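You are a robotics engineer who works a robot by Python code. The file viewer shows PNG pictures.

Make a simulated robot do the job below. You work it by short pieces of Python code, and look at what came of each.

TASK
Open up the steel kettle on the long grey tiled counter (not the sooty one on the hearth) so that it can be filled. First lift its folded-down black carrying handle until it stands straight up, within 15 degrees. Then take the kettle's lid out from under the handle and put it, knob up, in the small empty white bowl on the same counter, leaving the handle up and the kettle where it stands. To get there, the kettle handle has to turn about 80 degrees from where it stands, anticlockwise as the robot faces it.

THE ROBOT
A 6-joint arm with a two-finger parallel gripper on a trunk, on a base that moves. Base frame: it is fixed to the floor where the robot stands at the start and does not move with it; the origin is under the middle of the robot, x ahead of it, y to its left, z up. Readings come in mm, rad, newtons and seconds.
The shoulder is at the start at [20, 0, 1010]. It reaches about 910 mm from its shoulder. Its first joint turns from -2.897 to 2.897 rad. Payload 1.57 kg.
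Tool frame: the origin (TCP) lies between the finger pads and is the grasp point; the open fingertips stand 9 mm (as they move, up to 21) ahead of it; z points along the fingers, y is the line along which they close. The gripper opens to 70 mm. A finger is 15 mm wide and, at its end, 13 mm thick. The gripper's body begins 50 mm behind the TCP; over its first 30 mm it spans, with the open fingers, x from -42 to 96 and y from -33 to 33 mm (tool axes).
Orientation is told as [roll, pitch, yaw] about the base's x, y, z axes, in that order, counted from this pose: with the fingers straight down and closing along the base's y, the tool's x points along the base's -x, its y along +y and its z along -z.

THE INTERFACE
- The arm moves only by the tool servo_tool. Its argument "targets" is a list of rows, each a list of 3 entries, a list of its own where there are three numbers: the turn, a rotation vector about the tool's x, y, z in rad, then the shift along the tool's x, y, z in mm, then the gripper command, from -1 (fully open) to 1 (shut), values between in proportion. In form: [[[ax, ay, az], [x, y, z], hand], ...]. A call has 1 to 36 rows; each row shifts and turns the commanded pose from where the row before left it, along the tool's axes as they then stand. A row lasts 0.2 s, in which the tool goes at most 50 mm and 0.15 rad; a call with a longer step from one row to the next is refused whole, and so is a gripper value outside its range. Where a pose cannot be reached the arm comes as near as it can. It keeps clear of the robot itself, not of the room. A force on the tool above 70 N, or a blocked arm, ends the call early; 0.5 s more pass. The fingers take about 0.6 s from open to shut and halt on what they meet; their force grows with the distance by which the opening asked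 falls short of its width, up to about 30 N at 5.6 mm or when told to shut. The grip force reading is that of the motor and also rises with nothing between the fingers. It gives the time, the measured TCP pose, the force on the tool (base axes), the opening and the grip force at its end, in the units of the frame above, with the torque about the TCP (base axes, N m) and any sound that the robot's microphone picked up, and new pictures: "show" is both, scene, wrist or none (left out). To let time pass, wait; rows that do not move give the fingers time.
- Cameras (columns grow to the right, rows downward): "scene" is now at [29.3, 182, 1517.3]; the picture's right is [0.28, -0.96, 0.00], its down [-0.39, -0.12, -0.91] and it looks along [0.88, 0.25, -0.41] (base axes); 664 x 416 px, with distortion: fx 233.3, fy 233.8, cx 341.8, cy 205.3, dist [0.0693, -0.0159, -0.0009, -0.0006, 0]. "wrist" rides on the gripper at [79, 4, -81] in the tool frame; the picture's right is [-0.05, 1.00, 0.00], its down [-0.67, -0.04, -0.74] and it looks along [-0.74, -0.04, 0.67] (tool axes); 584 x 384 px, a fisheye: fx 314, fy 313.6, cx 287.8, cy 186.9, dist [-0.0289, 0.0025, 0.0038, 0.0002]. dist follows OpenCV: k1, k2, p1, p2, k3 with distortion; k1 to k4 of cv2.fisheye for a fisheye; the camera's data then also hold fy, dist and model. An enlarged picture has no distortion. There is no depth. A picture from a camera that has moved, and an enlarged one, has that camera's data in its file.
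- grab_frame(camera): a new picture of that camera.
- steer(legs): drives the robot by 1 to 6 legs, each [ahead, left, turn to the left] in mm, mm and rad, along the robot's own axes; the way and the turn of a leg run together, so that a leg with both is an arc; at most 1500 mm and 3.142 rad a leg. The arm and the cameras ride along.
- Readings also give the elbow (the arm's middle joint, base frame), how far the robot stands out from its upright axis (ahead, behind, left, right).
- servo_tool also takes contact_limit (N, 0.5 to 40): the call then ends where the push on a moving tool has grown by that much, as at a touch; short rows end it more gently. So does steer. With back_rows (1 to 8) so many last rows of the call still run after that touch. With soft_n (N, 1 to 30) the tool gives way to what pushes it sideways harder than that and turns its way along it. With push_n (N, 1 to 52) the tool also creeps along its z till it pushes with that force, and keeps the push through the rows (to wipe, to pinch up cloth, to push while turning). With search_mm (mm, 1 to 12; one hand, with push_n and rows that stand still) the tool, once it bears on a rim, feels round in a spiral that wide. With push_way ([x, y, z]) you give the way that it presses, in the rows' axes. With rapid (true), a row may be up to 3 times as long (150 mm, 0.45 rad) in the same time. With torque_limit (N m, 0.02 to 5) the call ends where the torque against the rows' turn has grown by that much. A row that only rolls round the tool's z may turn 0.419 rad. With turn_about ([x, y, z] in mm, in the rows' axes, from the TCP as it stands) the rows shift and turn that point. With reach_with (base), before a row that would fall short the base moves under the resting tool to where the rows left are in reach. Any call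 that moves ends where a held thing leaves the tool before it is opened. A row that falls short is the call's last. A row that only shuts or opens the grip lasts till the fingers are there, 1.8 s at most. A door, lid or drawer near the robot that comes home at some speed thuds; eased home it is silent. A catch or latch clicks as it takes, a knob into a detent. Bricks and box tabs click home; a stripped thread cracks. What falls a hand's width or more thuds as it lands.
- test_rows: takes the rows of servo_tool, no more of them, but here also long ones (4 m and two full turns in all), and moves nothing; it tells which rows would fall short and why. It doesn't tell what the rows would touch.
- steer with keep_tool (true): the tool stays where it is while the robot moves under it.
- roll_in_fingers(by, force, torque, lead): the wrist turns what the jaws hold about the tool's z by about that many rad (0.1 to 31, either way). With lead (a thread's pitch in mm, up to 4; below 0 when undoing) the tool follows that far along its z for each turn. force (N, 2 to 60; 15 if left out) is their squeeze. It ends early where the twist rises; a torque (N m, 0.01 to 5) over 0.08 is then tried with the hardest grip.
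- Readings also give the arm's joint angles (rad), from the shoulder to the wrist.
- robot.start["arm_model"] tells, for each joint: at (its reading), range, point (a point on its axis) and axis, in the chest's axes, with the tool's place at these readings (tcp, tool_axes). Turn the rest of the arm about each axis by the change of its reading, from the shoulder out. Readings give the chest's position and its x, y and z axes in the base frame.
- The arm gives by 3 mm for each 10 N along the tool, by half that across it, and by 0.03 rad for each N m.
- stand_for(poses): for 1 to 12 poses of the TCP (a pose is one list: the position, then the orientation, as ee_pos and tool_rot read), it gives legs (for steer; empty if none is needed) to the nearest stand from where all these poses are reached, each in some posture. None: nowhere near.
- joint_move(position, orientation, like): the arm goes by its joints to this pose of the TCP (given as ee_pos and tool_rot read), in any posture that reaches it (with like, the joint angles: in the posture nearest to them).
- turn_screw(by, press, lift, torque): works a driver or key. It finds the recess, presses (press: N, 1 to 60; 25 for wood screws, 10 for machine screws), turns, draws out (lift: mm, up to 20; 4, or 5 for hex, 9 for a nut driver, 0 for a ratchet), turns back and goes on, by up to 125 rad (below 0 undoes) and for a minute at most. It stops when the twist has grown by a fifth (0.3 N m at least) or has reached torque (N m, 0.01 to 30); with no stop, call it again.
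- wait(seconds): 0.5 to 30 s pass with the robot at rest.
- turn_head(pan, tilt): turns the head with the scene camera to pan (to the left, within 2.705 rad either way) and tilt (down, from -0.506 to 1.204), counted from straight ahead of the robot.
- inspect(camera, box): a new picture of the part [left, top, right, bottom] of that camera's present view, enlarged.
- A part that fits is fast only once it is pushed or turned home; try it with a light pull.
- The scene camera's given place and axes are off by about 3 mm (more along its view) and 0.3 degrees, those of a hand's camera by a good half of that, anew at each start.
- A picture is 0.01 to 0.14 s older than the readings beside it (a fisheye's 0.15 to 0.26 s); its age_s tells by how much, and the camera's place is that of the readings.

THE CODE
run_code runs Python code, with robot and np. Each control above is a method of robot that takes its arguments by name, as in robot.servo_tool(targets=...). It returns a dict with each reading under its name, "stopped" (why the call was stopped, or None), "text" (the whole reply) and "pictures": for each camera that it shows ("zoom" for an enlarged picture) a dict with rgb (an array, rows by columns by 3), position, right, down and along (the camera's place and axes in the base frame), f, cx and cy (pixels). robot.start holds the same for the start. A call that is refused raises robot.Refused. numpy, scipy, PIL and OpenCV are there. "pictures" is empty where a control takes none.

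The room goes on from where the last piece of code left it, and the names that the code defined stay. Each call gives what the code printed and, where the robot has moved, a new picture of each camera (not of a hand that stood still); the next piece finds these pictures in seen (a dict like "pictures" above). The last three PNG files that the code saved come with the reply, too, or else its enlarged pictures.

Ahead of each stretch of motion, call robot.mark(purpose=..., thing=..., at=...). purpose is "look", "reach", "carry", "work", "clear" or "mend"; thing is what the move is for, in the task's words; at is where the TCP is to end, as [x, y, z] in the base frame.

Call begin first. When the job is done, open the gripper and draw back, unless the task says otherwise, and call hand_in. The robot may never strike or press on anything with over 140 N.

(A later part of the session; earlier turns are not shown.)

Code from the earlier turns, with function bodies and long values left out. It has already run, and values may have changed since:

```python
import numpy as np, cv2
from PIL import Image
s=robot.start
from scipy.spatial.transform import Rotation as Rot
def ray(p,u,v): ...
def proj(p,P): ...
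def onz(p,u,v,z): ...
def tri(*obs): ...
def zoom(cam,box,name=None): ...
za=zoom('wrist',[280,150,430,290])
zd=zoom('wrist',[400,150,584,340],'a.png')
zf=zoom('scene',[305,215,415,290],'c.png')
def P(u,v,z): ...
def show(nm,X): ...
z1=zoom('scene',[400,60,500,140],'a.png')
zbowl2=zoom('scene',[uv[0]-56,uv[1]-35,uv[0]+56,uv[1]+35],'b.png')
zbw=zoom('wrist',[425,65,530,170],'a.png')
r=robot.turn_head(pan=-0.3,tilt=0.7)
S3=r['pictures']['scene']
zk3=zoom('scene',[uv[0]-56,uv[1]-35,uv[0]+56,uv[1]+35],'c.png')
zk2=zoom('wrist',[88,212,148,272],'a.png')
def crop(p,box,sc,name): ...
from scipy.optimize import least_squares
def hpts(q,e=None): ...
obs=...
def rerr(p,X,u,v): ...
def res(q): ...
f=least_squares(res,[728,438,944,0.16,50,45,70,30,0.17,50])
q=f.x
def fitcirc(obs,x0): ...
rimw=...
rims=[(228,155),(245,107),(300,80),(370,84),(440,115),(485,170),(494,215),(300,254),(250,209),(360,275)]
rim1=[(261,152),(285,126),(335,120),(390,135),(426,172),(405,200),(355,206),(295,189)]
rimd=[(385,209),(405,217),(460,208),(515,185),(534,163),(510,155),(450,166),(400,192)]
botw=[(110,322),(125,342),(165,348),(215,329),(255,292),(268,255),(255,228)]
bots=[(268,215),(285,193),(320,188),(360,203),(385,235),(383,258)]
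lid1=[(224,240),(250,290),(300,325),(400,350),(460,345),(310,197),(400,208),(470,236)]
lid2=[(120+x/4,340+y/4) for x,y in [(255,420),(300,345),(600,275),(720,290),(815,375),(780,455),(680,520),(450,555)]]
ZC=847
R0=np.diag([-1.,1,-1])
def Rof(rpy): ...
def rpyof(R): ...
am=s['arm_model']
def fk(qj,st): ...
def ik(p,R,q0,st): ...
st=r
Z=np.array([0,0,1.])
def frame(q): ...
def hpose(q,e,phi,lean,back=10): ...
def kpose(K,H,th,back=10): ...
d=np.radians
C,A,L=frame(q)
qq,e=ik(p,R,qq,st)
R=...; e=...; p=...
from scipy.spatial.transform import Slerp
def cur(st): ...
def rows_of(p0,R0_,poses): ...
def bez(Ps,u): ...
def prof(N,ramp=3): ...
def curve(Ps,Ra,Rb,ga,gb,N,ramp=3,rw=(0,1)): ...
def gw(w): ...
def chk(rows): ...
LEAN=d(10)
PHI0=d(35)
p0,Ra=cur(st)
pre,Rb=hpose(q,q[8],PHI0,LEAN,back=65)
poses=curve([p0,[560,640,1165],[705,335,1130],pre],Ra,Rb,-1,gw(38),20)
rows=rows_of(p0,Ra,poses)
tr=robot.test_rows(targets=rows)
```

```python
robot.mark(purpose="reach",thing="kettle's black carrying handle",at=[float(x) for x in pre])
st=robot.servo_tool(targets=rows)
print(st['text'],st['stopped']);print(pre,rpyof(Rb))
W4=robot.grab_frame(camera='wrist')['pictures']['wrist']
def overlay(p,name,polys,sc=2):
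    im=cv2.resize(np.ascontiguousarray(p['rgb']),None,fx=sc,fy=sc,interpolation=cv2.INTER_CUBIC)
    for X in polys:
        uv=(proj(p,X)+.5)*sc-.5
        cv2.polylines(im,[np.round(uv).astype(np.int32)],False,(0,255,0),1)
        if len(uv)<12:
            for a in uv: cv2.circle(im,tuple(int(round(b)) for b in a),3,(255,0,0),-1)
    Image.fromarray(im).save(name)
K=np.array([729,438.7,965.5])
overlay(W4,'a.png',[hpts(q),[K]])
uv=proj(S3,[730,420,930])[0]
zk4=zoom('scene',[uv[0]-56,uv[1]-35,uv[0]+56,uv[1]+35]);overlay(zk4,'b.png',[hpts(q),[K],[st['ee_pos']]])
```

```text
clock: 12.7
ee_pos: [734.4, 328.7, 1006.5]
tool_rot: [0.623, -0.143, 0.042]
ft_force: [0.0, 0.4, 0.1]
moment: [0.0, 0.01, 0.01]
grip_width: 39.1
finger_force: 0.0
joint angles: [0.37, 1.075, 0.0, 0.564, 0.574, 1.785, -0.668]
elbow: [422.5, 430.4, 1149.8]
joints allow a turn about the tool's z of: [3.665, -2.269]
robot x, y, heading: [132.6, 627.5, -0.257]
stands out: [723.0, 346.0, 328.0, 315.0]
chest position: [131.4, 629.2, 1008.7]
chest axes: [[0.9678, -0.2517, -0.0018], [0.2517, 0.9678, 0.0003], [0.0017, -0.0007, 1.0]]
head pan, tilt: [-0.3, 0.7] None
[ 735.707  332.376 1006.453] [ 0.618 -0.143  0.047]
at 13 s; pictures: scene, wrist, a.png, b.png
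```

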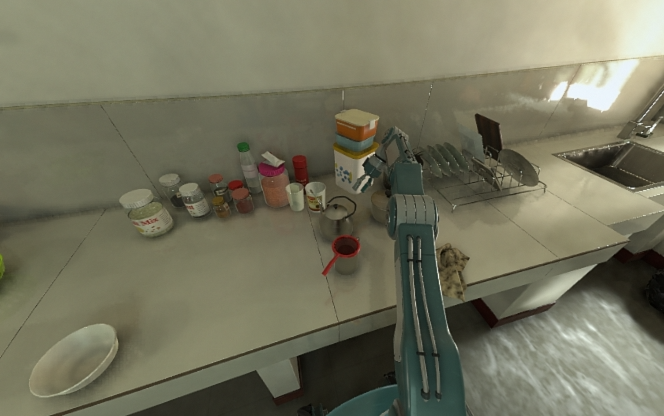

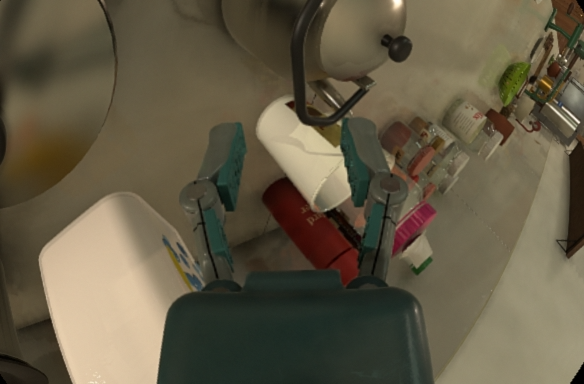

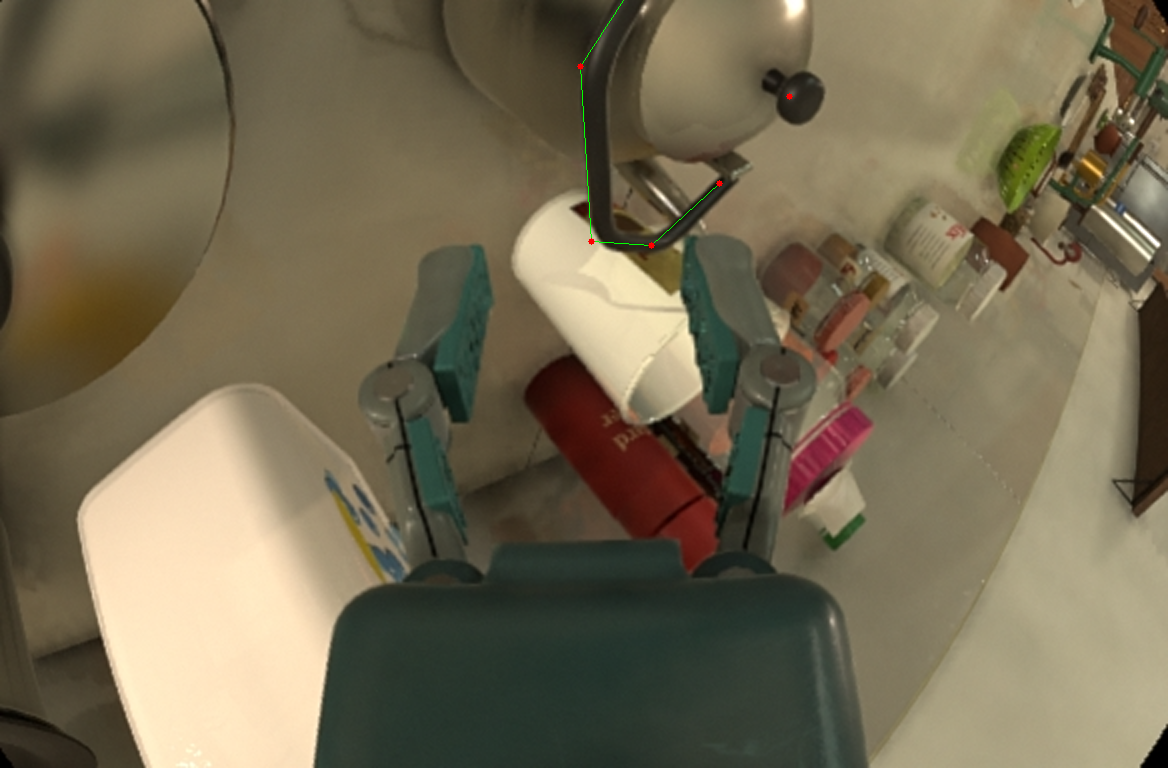

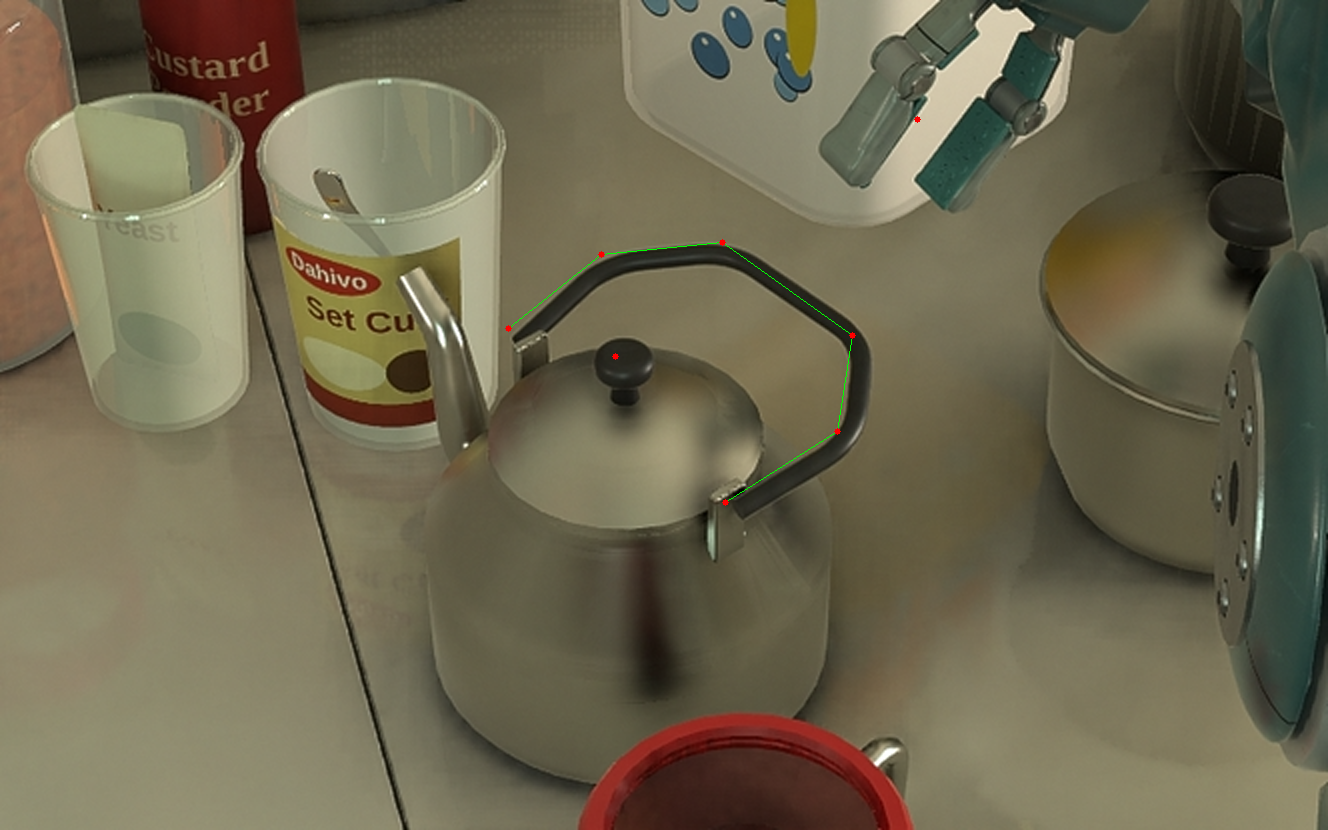

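```python
zw4=zoom('wrist',[280,0,420,140],'a.png')
zfing=zoom('wrist',[170,80,420,300],'b.png')
zbowl4=zoom('scene',[15,315,145,405],'c.png')
print({k:v for k,v in zw4.items() if k!='rgb'})
```

```text
{'position': array([ 647.8,  281.4, 1062.3]), 'right': array([-0.064,  0.809,  0.585]), 'down': array([ 0.596, -0.439,  0.672]), 'along': array([ 0.8  ,  0.392, -0.454]), 'f': 981.4, 'cx': 47.1, 'cy': 732.0, 'age_s': 0.194}
at 13 s; pictures: a.png, b.png, c.png
```

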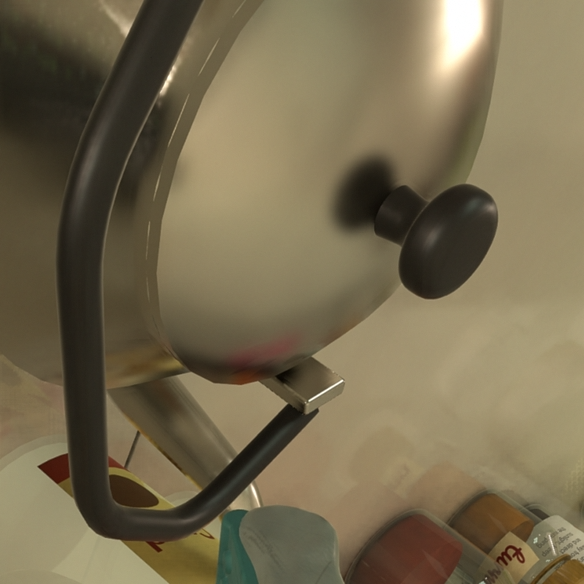

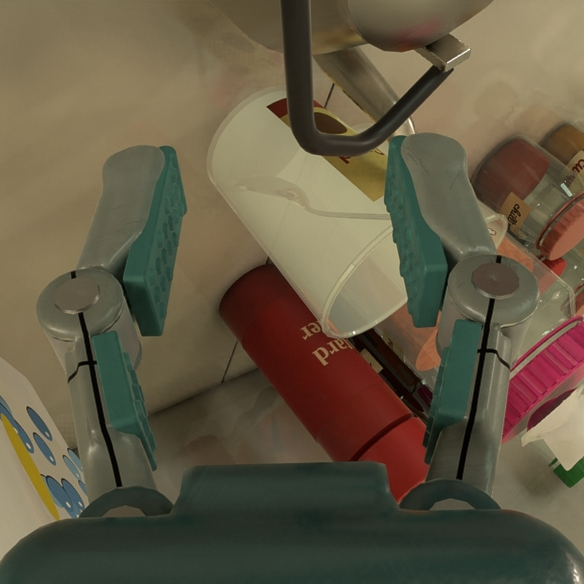

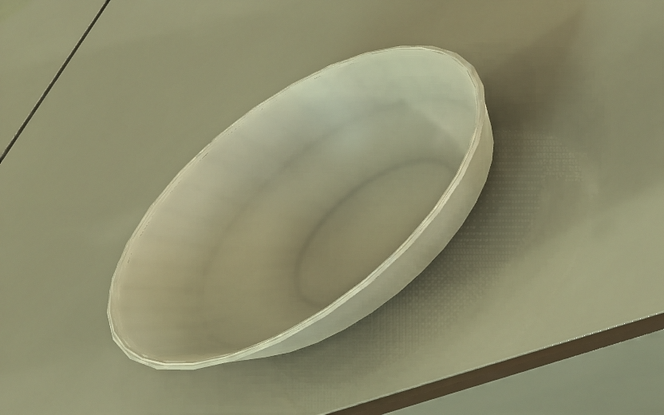

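```python
pc,Rc=cur(st)
def toolpt(p,u,v,x):
    o,dd=ray(p,u,v);o=Rc.T@(o-pc);dd=Rc.T@dd;return o+dd*(x-o[0])/dd[0]
for nm,a_,b_,x in [('knuckle',(77,293),(497,279),9),('pad back inner',(155,276),(424,266),7.5),('pad tip inner',(173,147),(390,137),7.5),('tip outer',(108,158),(461,143),6)]:
    print(nm,toolpt(zfing,*a_,x),toolpt(zfing,*b_,x))
h=lambda pts:[(i,u/2-.25,v/2-.25) for i,u,v in pts]
views=[
 dict(p=zw4,sig=0.7,seg=[(1,168,5),(1,130,90),(1,100,160),(2,81,270),(2,85,380),(2,88,460),(3,140,524),(4,225,489),(4,270,445)],pt=[(6,448,241)]),
 dict(p=zk4,sig=4,seg=h([(0,790,480),(0,825,459),(1,857,400),(2,790,293),(2,830,321),(2,755,268),(3,670,256),(4,560,307),(4,590,282)]),pt=h([(0,738,509),(5,517,337),(6,624,363)])),
 dict(p=zk2,sig=3,seg=[(0,170,223),(0,130,239),(1,101,295),(2,150,353),(2,200,377),(2,250,400),(3,350,415),(4,460,394),(4,490,375)],pt=[(0,219,204),(5,513,360),(6,341,356)]),
 dict(p=za,sig=3,seg=[(0,210,414.5),(1,150,442)],pt=[(0,247.5,408.5),(6,259.5,487)])]
def bres(x,views):
    qq=x[:10];r=[]
    for j,v in enumerate(views):
        H=np.vstack([hpts(qq),[qq[0],qq[1],x[10]]])
        off=x[11+3*j:14+3*j];r+=list(off/v['sig']*0.3)
        for i,u,w in v['seg']:
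            o,dd=ray(v['p'],u,w);nn=np.cross(dd,H[i+1]-H[i]);r.append(nn@(H[i]-o-off)/np.linalg.norm(nn))
        for i,u,w in v['pt']:
            r+=list(rerr(v['p'],H[i]-off,u,w))
    return np.array(r)
f=least_squares(bres,np.r_[q,965,np.zeros(12)],args=(views,));q2=f.x[:10]
print(q2,np.degrees(q2[[3,8]]),f.x[10],f.x[11:].reshape(-1,3),np.abs(f.fun).max())
H2=hpts(q2);print(H2,(H2[2]+H2[3])/2)
K=np.array([q2[0],q2[1],f.x[10]])
def ax_z(p,u,v,C):
    o,dd=ray(p,u,v);s_=((C[:2]-o[:2])@dd[:2])/(dd[:2]@dd[:2]);X=o+s_*dd;return round(X[2],1),round(np.linalg.norm(X[:2]-C[:2]),1)
print('stem base',ax_z(zw4,391,210,K),'knob edge',ax_z(zw4,484,188,K),ax_z(zw4,414,294,K),'stem edge',ax_z(zw4,412,189,K),ax_z(zw4,385,239,K))
print('bar dia',np.linalg.norm(np.cross(ray(zw4,63,380)[1],ray(zw4,106,380)[1]))*np.linalg.norm((H2[2]+H2[3])/2-zw4['position']))
lid4=[(157,285),(172,180),(205,90),(260,5),(165,335),(205,378),(245,383),(320,352),(395,290)]
for z in (934,936,938,940,942): print(z,np.array([np.linalg.norm(onz(zw4,u,v,z)[:2]-K[:2]) for u,v in lid4]).round(1))
```

```text
knuckle [  9.    -28.323 -17.392] [  9.     32.472 -17.622]
pad back inner [  7.5   -17.58  -13.163] [  7.5    22.996 -13.157]
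pad tip inner [  7.5   -18.135  19.33 ] [ 7.5  21.84 19.41]
tip outer [  6.    -30.601  18.883] [ 6.    34.795 18.683]
[727.22  439.005 946.736   0.161  51.013  42.734  70.147  28.689   0.169
  55.705] [9.239 9.691] 969.642420549015 [[-0.09   0.101 -0.4  ]
 [ 2.04   0.828  4.607]
 [-1.811 -2.548  2.482]
 [ 2.322  0.218  2.281]] 1.051100180631579
[[676.869 430.815 946.736]
 [679.001 388.483 953.93 ]
 [710.005 366.15  958.544]
 [766.639 375.362 958.544]
 [788.966 406.371 953.93 ]
 [777.572 447.195 946.736]] [738.322 370.756 958.544]
stem base (np.float64(957.2), np.float64(0.4)) knob edge (np.float64(970.6), np.float64(8.7)) (np.float64(970.3), np.float64(9.5)) stem edge (np.float64(958.7), np.float64(3.8)) (np.float64(959.3), np.float64(4.6))
bar dia 6.758589260164125
934 [35.8 32.1 31.8 32.  39.3 44.8 48.8 54.9 61.2]
936 [36.9 34.2 34.  34.  39.6 43.7 46.9 51.9 57.6]
938 [38.2 36.3 36.3 36.  40.1 42.8 45.  48.9 54. ]
940 [39.5 38.4 38.5 38.1 40.7 42.  43.3 45.9 50.4]
942 [40.9 40.5 40.8 40.1 41.5 41.5 41.8 43.1 46.8]
at 13 s; pictures: none, as the robot has not moved
```

```python
def fixw(p):
    p=dict(p);p['position']=np.array(p['position'])-2.1*np.array(p['right']);return p
v2=[dict(v) for v in views]
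for j in (0,2,3): v2[j]['p']=fixw(views[j]['p'])
v2[0]['sig']=1.0
f=least_squares(bres,np.r_[q,965,np.zeros(12)],args=(v2,));q2=f.x[:10]
print(q2,np.degrees(q2[[3,8]]),f.x[10],f.x[11:].reshape(-1,3),np.abs(f.fun).max())
H2=hpts(q2);print((H2[2]+H2[3])/2)
K=np.array([q2[0],q2[1],f.x[10]])
# check of the scene camera against the fingers
T=lambda x,y,z:pc+Rc@np.array([x,y,z])
off=f.x[14:17]
overlay(zk4,'b.png',[H2-off,[K-off]]+[np.array([T(7.5,y,19.3),T(-7.5,y,19.3),T(-7.5,y,-13),T(7.5,y,-13),T(7.5,y,19.3)])-off for y in (-19.8,19.8)])
```

```text
[727.321 437.406 945.334   0.161  51.07   42.789  70.205  28.68    0.169
  55.767] [9.233 9.707] 968.265863152205 [[-0.133  0.139 -0.534]
 [ 1.498 -0.393  3.859]
 [-1.485 -1.637  1.399]
 [ 1.838  0.604  1.238]] 1.0540128916410367
[738.423 369.102 957.172]
at 13 s; pictures: b.png
```

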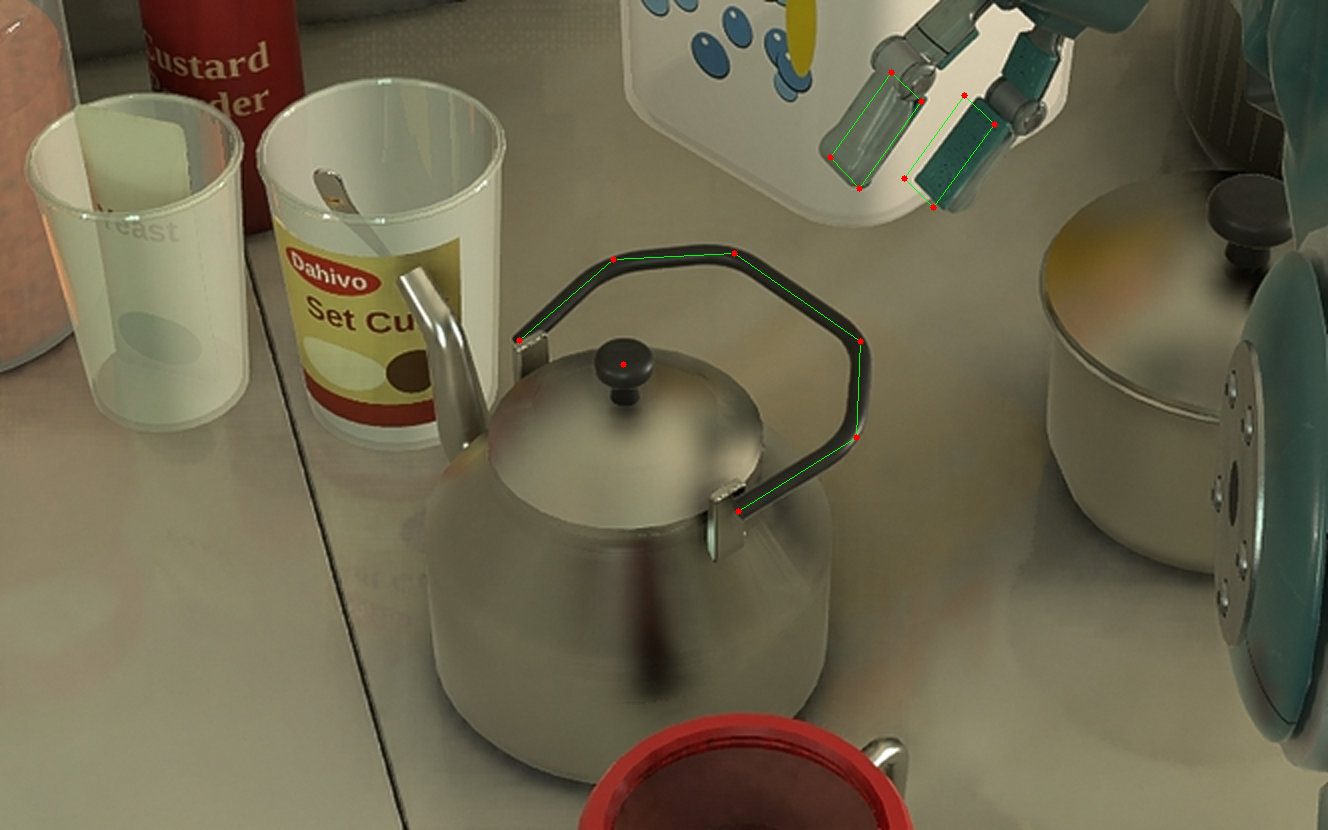

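```python
q=q2
pg,Rg=hpose(q,q[8],PHI0,LEAN,back=8)
p0,Ra=cur(st)
rows=rows_of(p0,Ra,curve([p0,pg-25*Rg[:,2],pg],Ra,Rg,gw(38),gw(24),6,ramp=2));chk(rows)
robot.mark(purpose="reach",thing="kettle's black carrying handle",at=[float(x) for x in pg])
st=robot.servo_tool(targets=rows)
print(st['text'],st['stopped']);print(pg,rpyof(Rg))
pc,Rc=cur(st)
zw5=fixw(zoom('wrist',[220,0,440,220]))
overlay(zw5,'a.png',[hpts(q),[K],[T(-15,0,8),T(0,0,8),T(15,0,8)]])
zk5=zoom('scene',[uv[0]-56,uv[1]-35,uv[0]+56,uv[1]+35]);overlay(zk5,'b.png',[hpts(q)-off,[K-off]])
```

```text
n 6 max step 13.985100280085167 max turn 0.004576338292044785
clock: 14.2
ee_pos: [737.2, 365.9, 964.7]
tool_rot: [0.614, -0.142, 0.059]
ft_force: [-1.0, -0.8, 0.2]
moment: [-0.03, 0.0, 0.01]
grip_width: 24.1
finger_force: 0.0
joint angles: [0.321, 0.991, 0.0, 0.84, 0.562, 1.602, -0.749]
elbow: [419.2, 451.8, 1175.3]
joints allow a turn about the tool's z of: [3.665, -2.269]
robot x, y, heading: [132.6, 627.5, -0.257]
stands out: [720.0, 346.0, 328.0, 315.0]
chest position: [131.4, 629.3, 1008.7]
chest axes: [[0.9678, -0.2518, -0.0018], [0.2518, 0.9678, 0.0001], [0.0017, -0.0006, 1.0]]
head pan, tilt: [-0.3, 0.7] None
[737.777 364.419 963.625] [ 0.618 -0.143  0.06 ]
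at 14 s; pictures: scene, wrist, a.png, b.png
```

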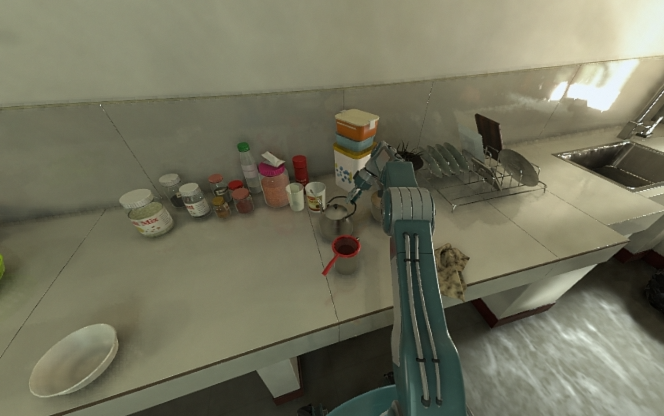

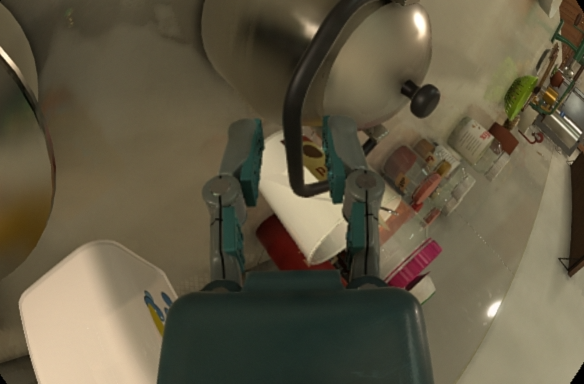

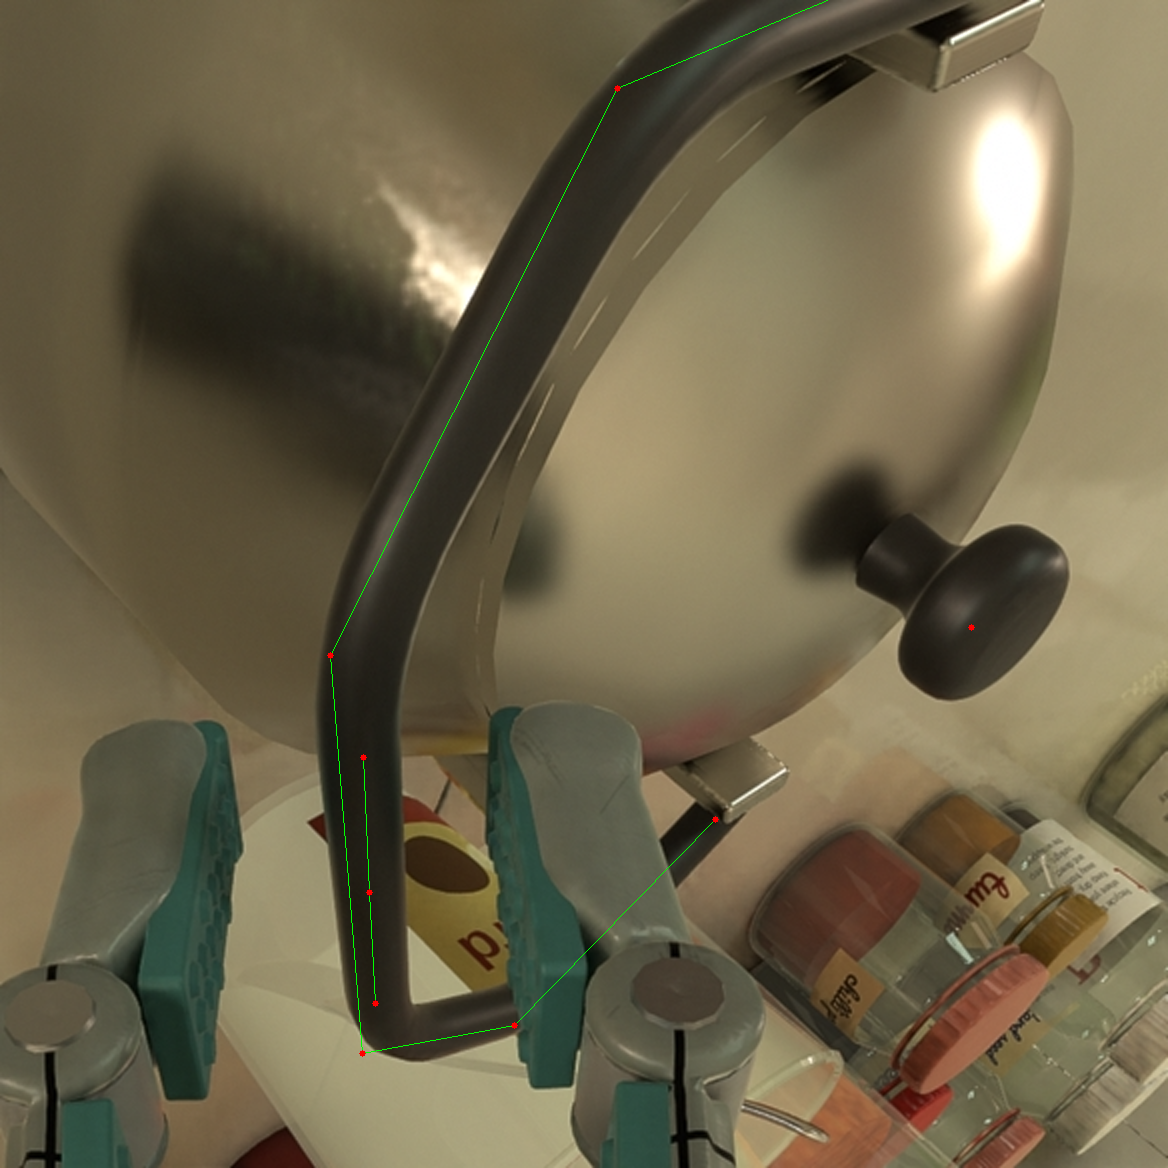

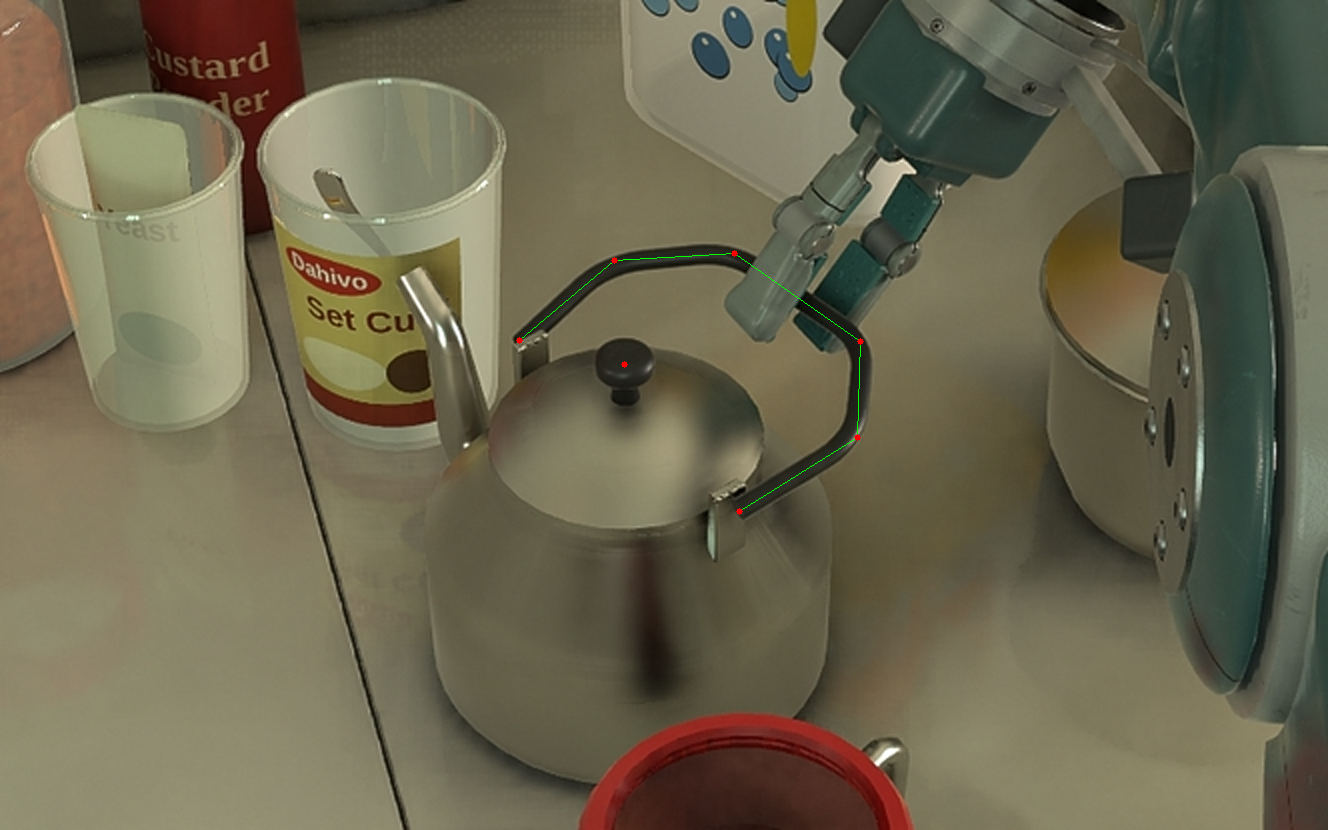

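```python
v3=v2+[dict(p=zw5,sig=0.6,seg=h([(1,545,250),(1,460,400),(2,362,760),(2,369,900),(3,470,1022),(0,830,22)]),pt=h([(6,984,612)]))]
f=least_squares(bres,np.r_[q,968,np.zeros(15)],args=(v3,));q=f.x[:10]
print(q,np.degrees(q[[3,8]]),f.x[10],f.x[11:].reshape(-1,3),np.abs(f.fun).max())
K=np.array([q[0],q[1],f.x[10]]);off=f.x[14:17]
C,A,L=frame(q)
H=hpts(q);print('bar in tool',Rc.T@((H[2]+H[3])/2-pc))
assert np.linalg.norm(C-q2[:3])<4
tot=np.pi/2-q[8]
def arc(p0,R0_,tot,N,g):
    out=[]
    for a in prof(N,2):
        Q=Rot.from_rotvec(-A*tot*a).as_matrix();out.append((C+Q@(p0-C),Q@R0_,g))
    return out
poses=arc(pc,Rc,tot,16,0.9);print(poses[-1][0])
rows=[[[0,0,0],[0,0,0],0.9]]+rows_of(pc,Rc,poses);chk(rows)
tr=robot.test_rows(targets=rows);print(tr['text'])
assert 'every row' in tr['text'] and poses[-1][0][2]>1010
robot.mark(purpose="work",thing="kettle's black carrying handle",at=[float(x) for x in poses[-1][0]])
st1=robot.servo_tool(targets=rows[:1]);print(st1['grip_width'],st1['finger_force'],st1['ft_force'],st1['ee_pos'])
assert st1['grip_width']<9
st=robot.servo_tool(targets=rows[1:])
print(st['text'],st['stopped'])
zk6=zoom('scene',[uv[0]-56,uv[1]-40,uv[0]+56,uv[1]+30]);overlay(zk6,'b.png',[hpts(q,np.pi/2)-off,[K-off]])
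zw6=fixw(zoom('wrist',[100,0,380,240]));overlay(zw6,'a.png',[hpts(q,np.pi/2),[K]])
```

```text
[727.76  439.851 944.55    0.165  50.893  43.216  70.381  29.124   0.164
  55.537] [9.427 9.401] 967.4559299049906 [[-0.355  1.495 -0.71 ]
 [ 2.599  1.594  2.397]
 [-0.116 -0.379 -0.125]
 [ 1.011  2.676  1.09 ]
 [ 0.034 -0.666  0.163]] 1.1402301246858997
bar in tool [-1.004 -0.763 10.332]
[ 723.735  446.998 1021.34 ]
n 17 max step 7.751265364616206 max turn 0.10047944078723038
every row is in reach
6.4 28.6 [-1.6, 0.1, 0.3] [737.3, 366.1, 964.4]
clock: 19.0
ee_pos: [723.3, 448.9, 1021.9]
tool_rot: [-0.814, -0.126, 0.297]
ft_force: [-2.8, -0.4, 2.7]
moment: [-0.06, 0.07, -0.02]
grip_width: 6.4
finger_force: 29.0
joint angles: [-0.161, 0.468, 0.0, 1.677, -1.038, 0.836, 0.337]
elbow: [344.5, 606.4, 1315.7]
joints allow a turn about the tool's z of: [2.618, -3.316]
robot x, y, heading: [132.6, 627.5, -0.257]
stands out: [640.0, 347.0, 328.0, 315.0]
chest position: [130.9, 629.6, 1009.3]
chest axes: [[0.9678, -0.2518, -0.0013], [0.2518, 0.9678, -0.0008], [0.0014, 0.0005, 1.0]]
head pan, tilt: [-0.3, 0.7] None
at 19 s; pictures: scene, wrist, b.png, a.png
```

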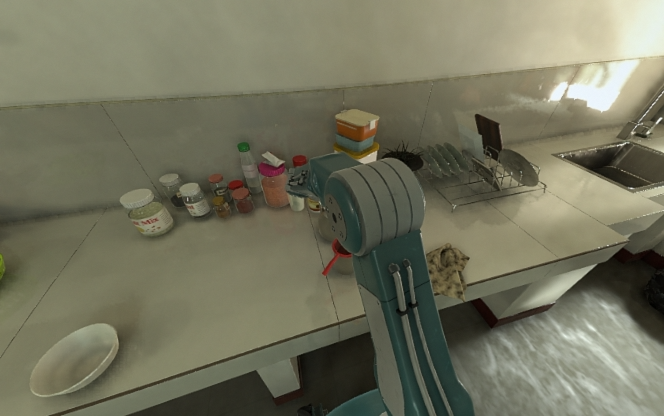

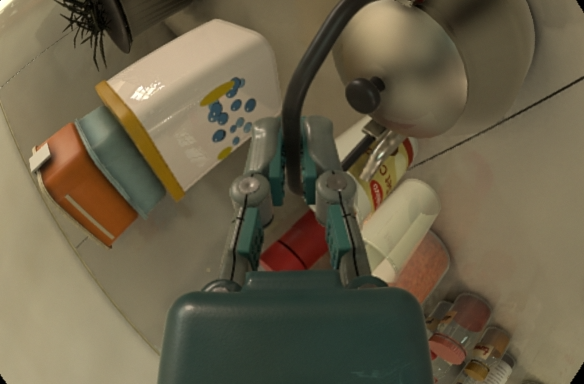

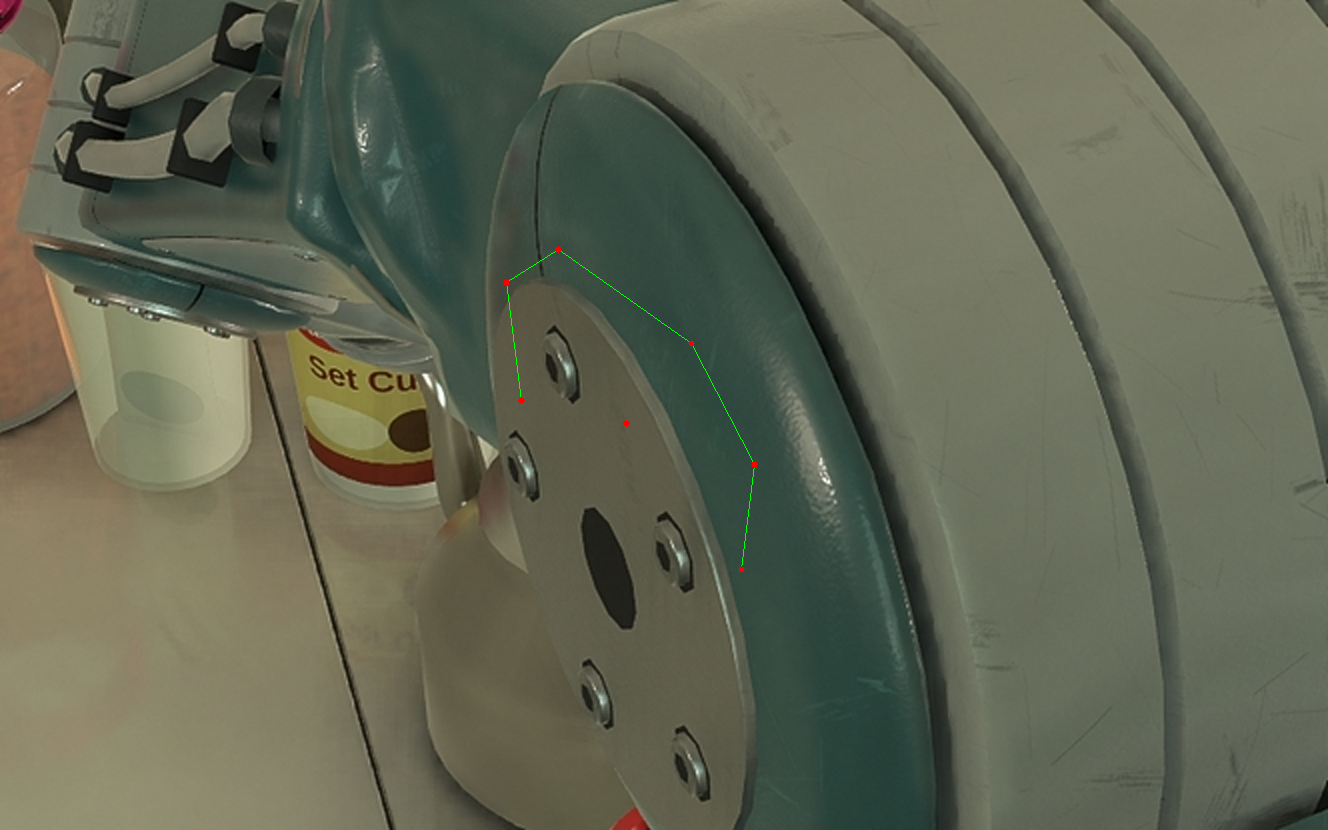

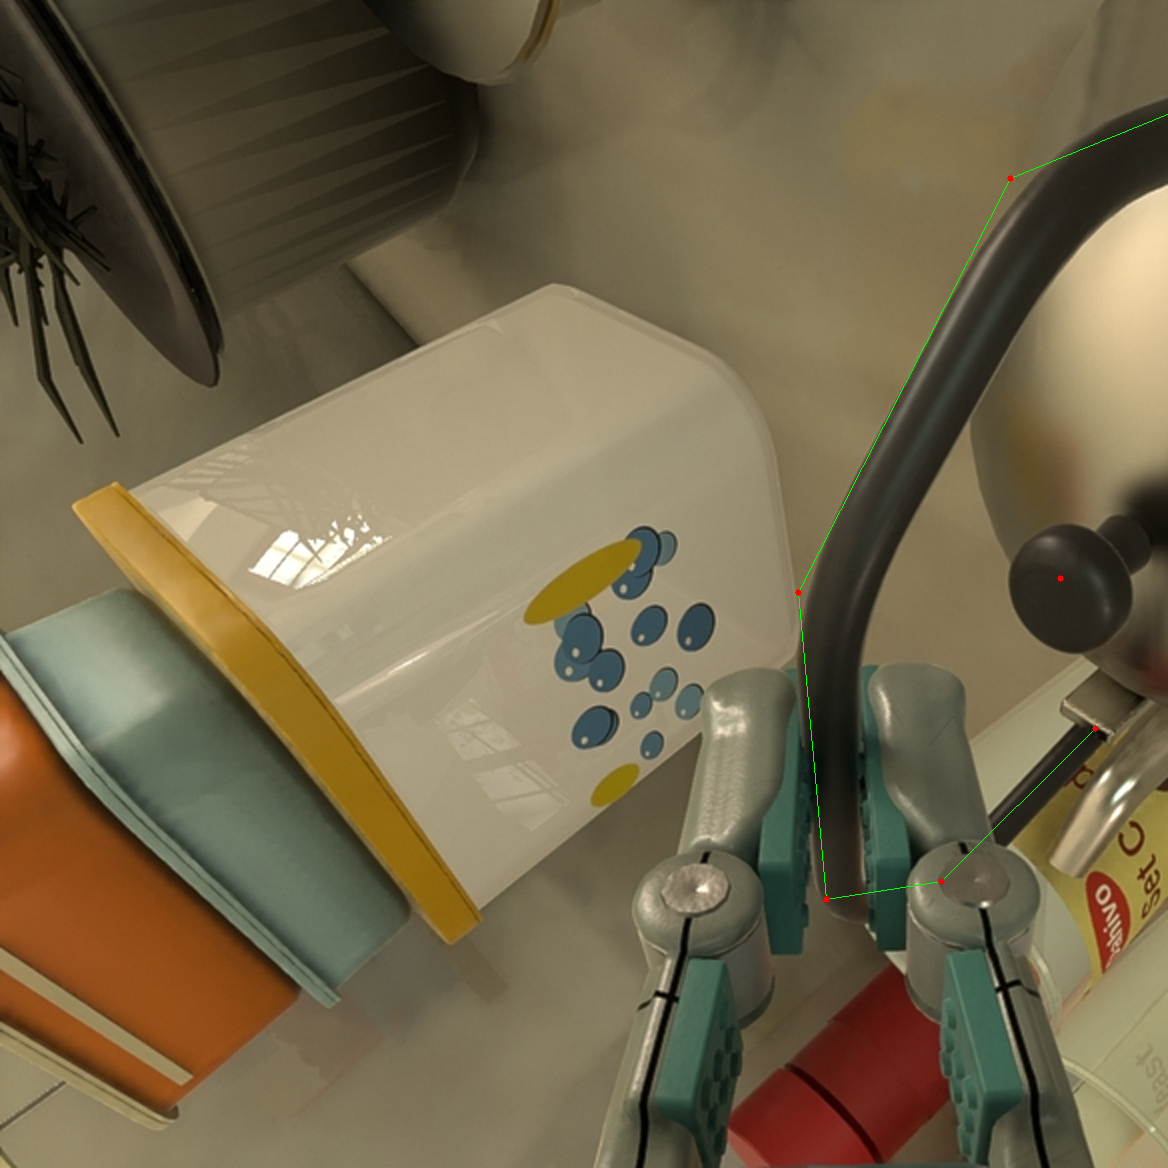

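```python
pc,Rc=cur(st)
o,dd=ray(zw6,1070/2-.25,588/2-.25);K1=o+dd*((K-o)@dd);print(K,K1)
TH=d(45)
pk,Rk=kpose(K1,L,TH,back=62)
B=-Rc[:,2];Bk=-Rk[:,2]
p1=pc+B*22
poses=[(pc,Rc,gw(22)),(pc+B*9,Rc,gw(22)),(p1,Rc,gw(22))]+curve([p1,p1+B*18,pk+Bk*25,pk],Rc,Rk,gw(22),gw(38),13,ramp=1)
rows=rows_of(pc,Rc,poses);chk(rows)
rows[0][0]=[0,0,0]
tr=robot.test_rows(targets=rows);print(tr['text']);assert 'every row' in tr['text']
robot.mark(purpose="clear",thing="kettle's black carrying handle",at=[float(x) for x in pc])
st1=robot.servo_tool(targets=rows[:1]);print(st1['grip_width'],st1['ft_force'],st1['ee_pos'])
zw7=fixw(zoom('wrist',[260,0,480,200]))
robot.mark(purpose="reach",thing="kettle's lid knob",at=[float(x) for x in pk])
st=robot.servo_tool(targets=rows[1:])
print(st['text'],st['stopped']);print(pk,rpyof(Rk))
overlay(zw7,'a.png',[hpts(q,np.pi/2),[K]])
zw8=fixw(zoom('wrist',[150,0,430,200]));overlay(zw8,'b.png',[hpts(q,np.pi/2),[K]])
```

```text
[727.76  439.851 967.456] [728.328 441.665 967.334]
n 16 max step 12.999999999999996 max turn 0.13143711411932218
every row is in reach
22.0 [0.6, -0.1, -0.1] [722.4, 446.6, 1019.8]
clock: 23.6
ee_pos: [721.1, 482.3, 1008.2]
tool_rot: [0.009, 0.779, 1.738]
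ft_force: [0.4, 0.4, -0.3]
moment: [-0.01, -0.01, 0.0]
grip_width: 39.0
finger_force: 0.1
joint angles: [-0.236, 0.553, 0.0, 1.557, -0.901, 1.08, -1.285]
elbow: [370.6, 623.7, 1298.4]
joints allow a turn about the tool's z of: [4.189, -1.745]
robot x, y, heading: [132.6, 627.5, -0.257]
stands out: [646.0, 347.0, 328.0, 315.0]
chest position: [131.3, 629.9, 1009.3]
chest axes: [[0.9678, -0.2517, -0.0015], [0.2517, 0.9678, -0.0011], [0.0018, 0.0007, 1.0]]
head pan, tilt: [-0.3, 0.7] None
[ 721.147  484.914 1011.174] [0.    0.785 1.735]
at 24 s; pictures: scene, wrist, a.png, b.png
```

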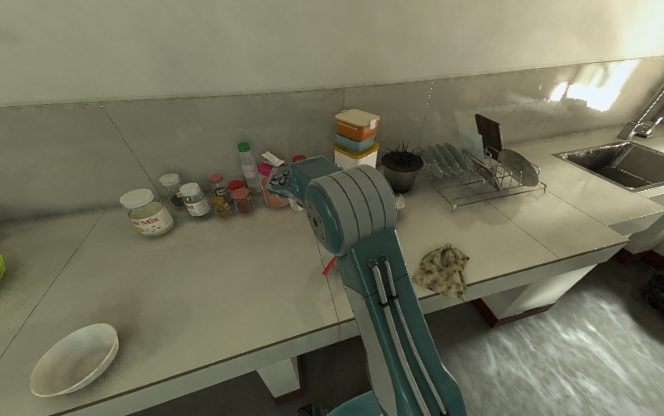

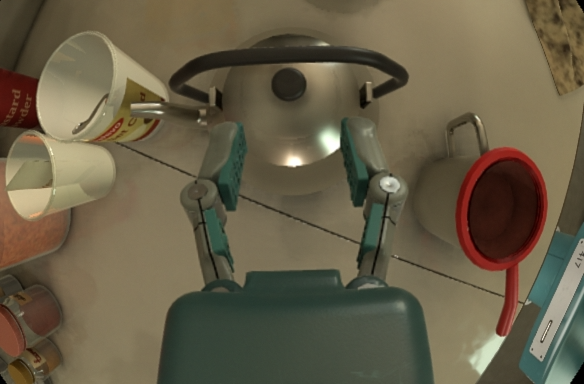

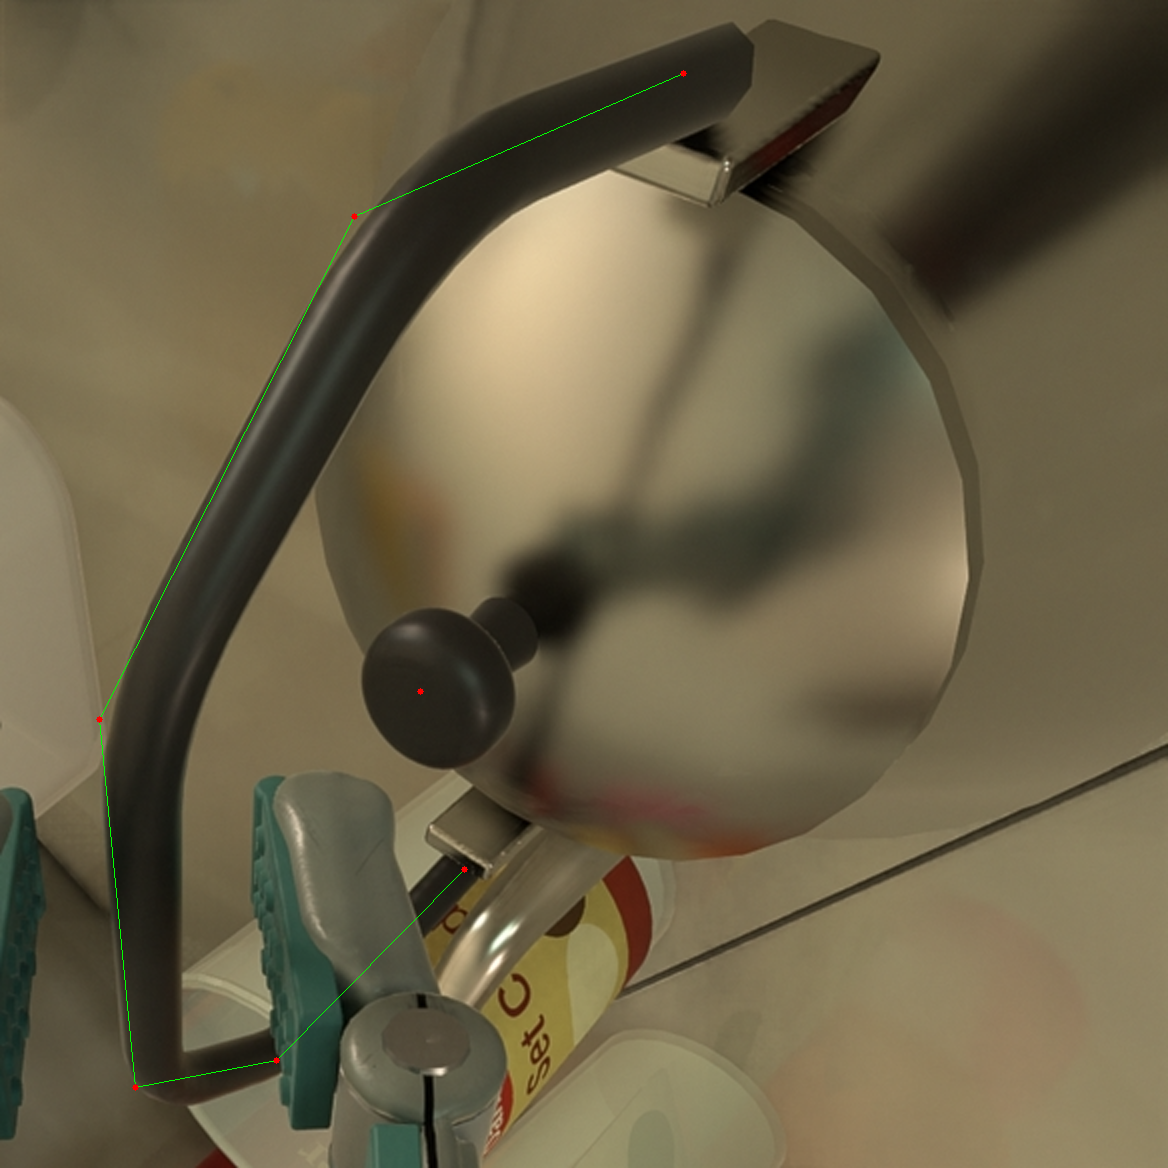

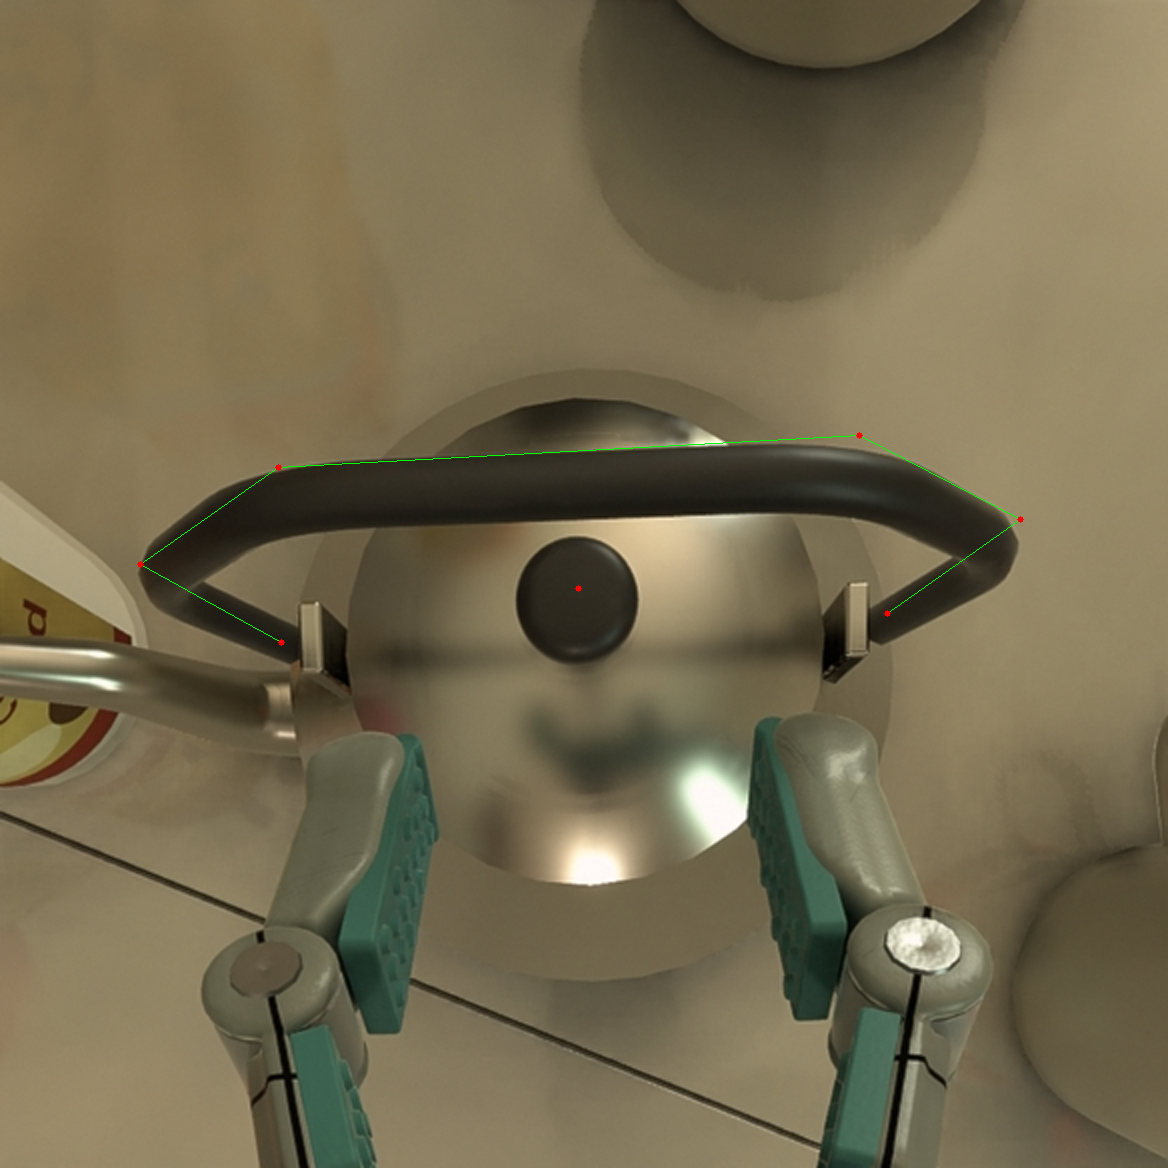

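```python
v4=[dict(p=zw7,sig=0.7,seg=h([(0,600,118),(1,310,400),(1,230,560),(2,145,850),(2,152,1000),(3,230,1063),(4,440,895)]),pt=h([(6,438,688)])),
    dict(p=zw8,sig=0.7,seg=h([(0,920,604),(1,950,515),(2,750,479),(2,580,485),(2,400,492),(3,210,540),(4,240,622)]),pt=h([(6,577,600),(0,884,625),(5,283,646)]))]
def bres2(x): return np.r_[bres(x,v4),(x[[4,5,6,7,9]]-q[[4,5,6,7,9]])*0.7]
x0=np.r_[q,967,np.zeros(6)];x0[8]=np.pi/2
f=least_squares(bres2,x0);q3=f.x[:10]
print(q3,np.degrees(q3[[3,8]]),f.x[10],f.x[11:].reshape(-1,3),np.abs(f.fun).max())
print(tri((zw7,218.75,343.75),(zw8,288.25,299.75)))
hh=lambda pts:[(u/2-.25,v/2-.25) for u,v in pts]
print('lid rim',fitcirc([(zw7,hh([(800,222),(875,295),(932,385),(963,480),(968,580),(952,668),(915,742),(865,795),(735,855),(670,860),(317,490),(345,600)])),(zw8,hh([(349,640),(365,560),(580,398),(490,420),(680,416),(805,545),(823,630),(590,885),(490,865),(700,855)]))],[728,441,940,42]))
ang=np.linalg.norm(np.cross(ray(zw8,258,300)[1],ray(zw8,319,300)[1]));print('knob dia',ang*np.linalg.norm(K-zw8['position']))
```

```text
[727.774 440.633 942.224   0.149  51.115  43.065  70.383  28.906   1.59
  55.473] [ 8.526 91.118] 965.2448850317516 [[-0.046  0.123 -0.06 ]
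 [ 0.046 -0.123  0.06 ]] 0.38572462924099493
(array([727.782, 441.015, 965.548]), [0.0, 0.0])
lid rim (array([727.078, 441.477, 938.466,  41.419]), array([ 0.1, -0.1, -0.1, -0.1, -0.2,  0.1,  0.2,  0.1,  0.1,  0.3,  0.1,
       -0.8, -0.2, -0.3,  0.4,  0.3,  0.4, -0.1, -0.3,  0. ,  0. ,  0. ]))
knob dia 17.789016167681574
at 24 s; pictures: none, as the robot has not moved
```

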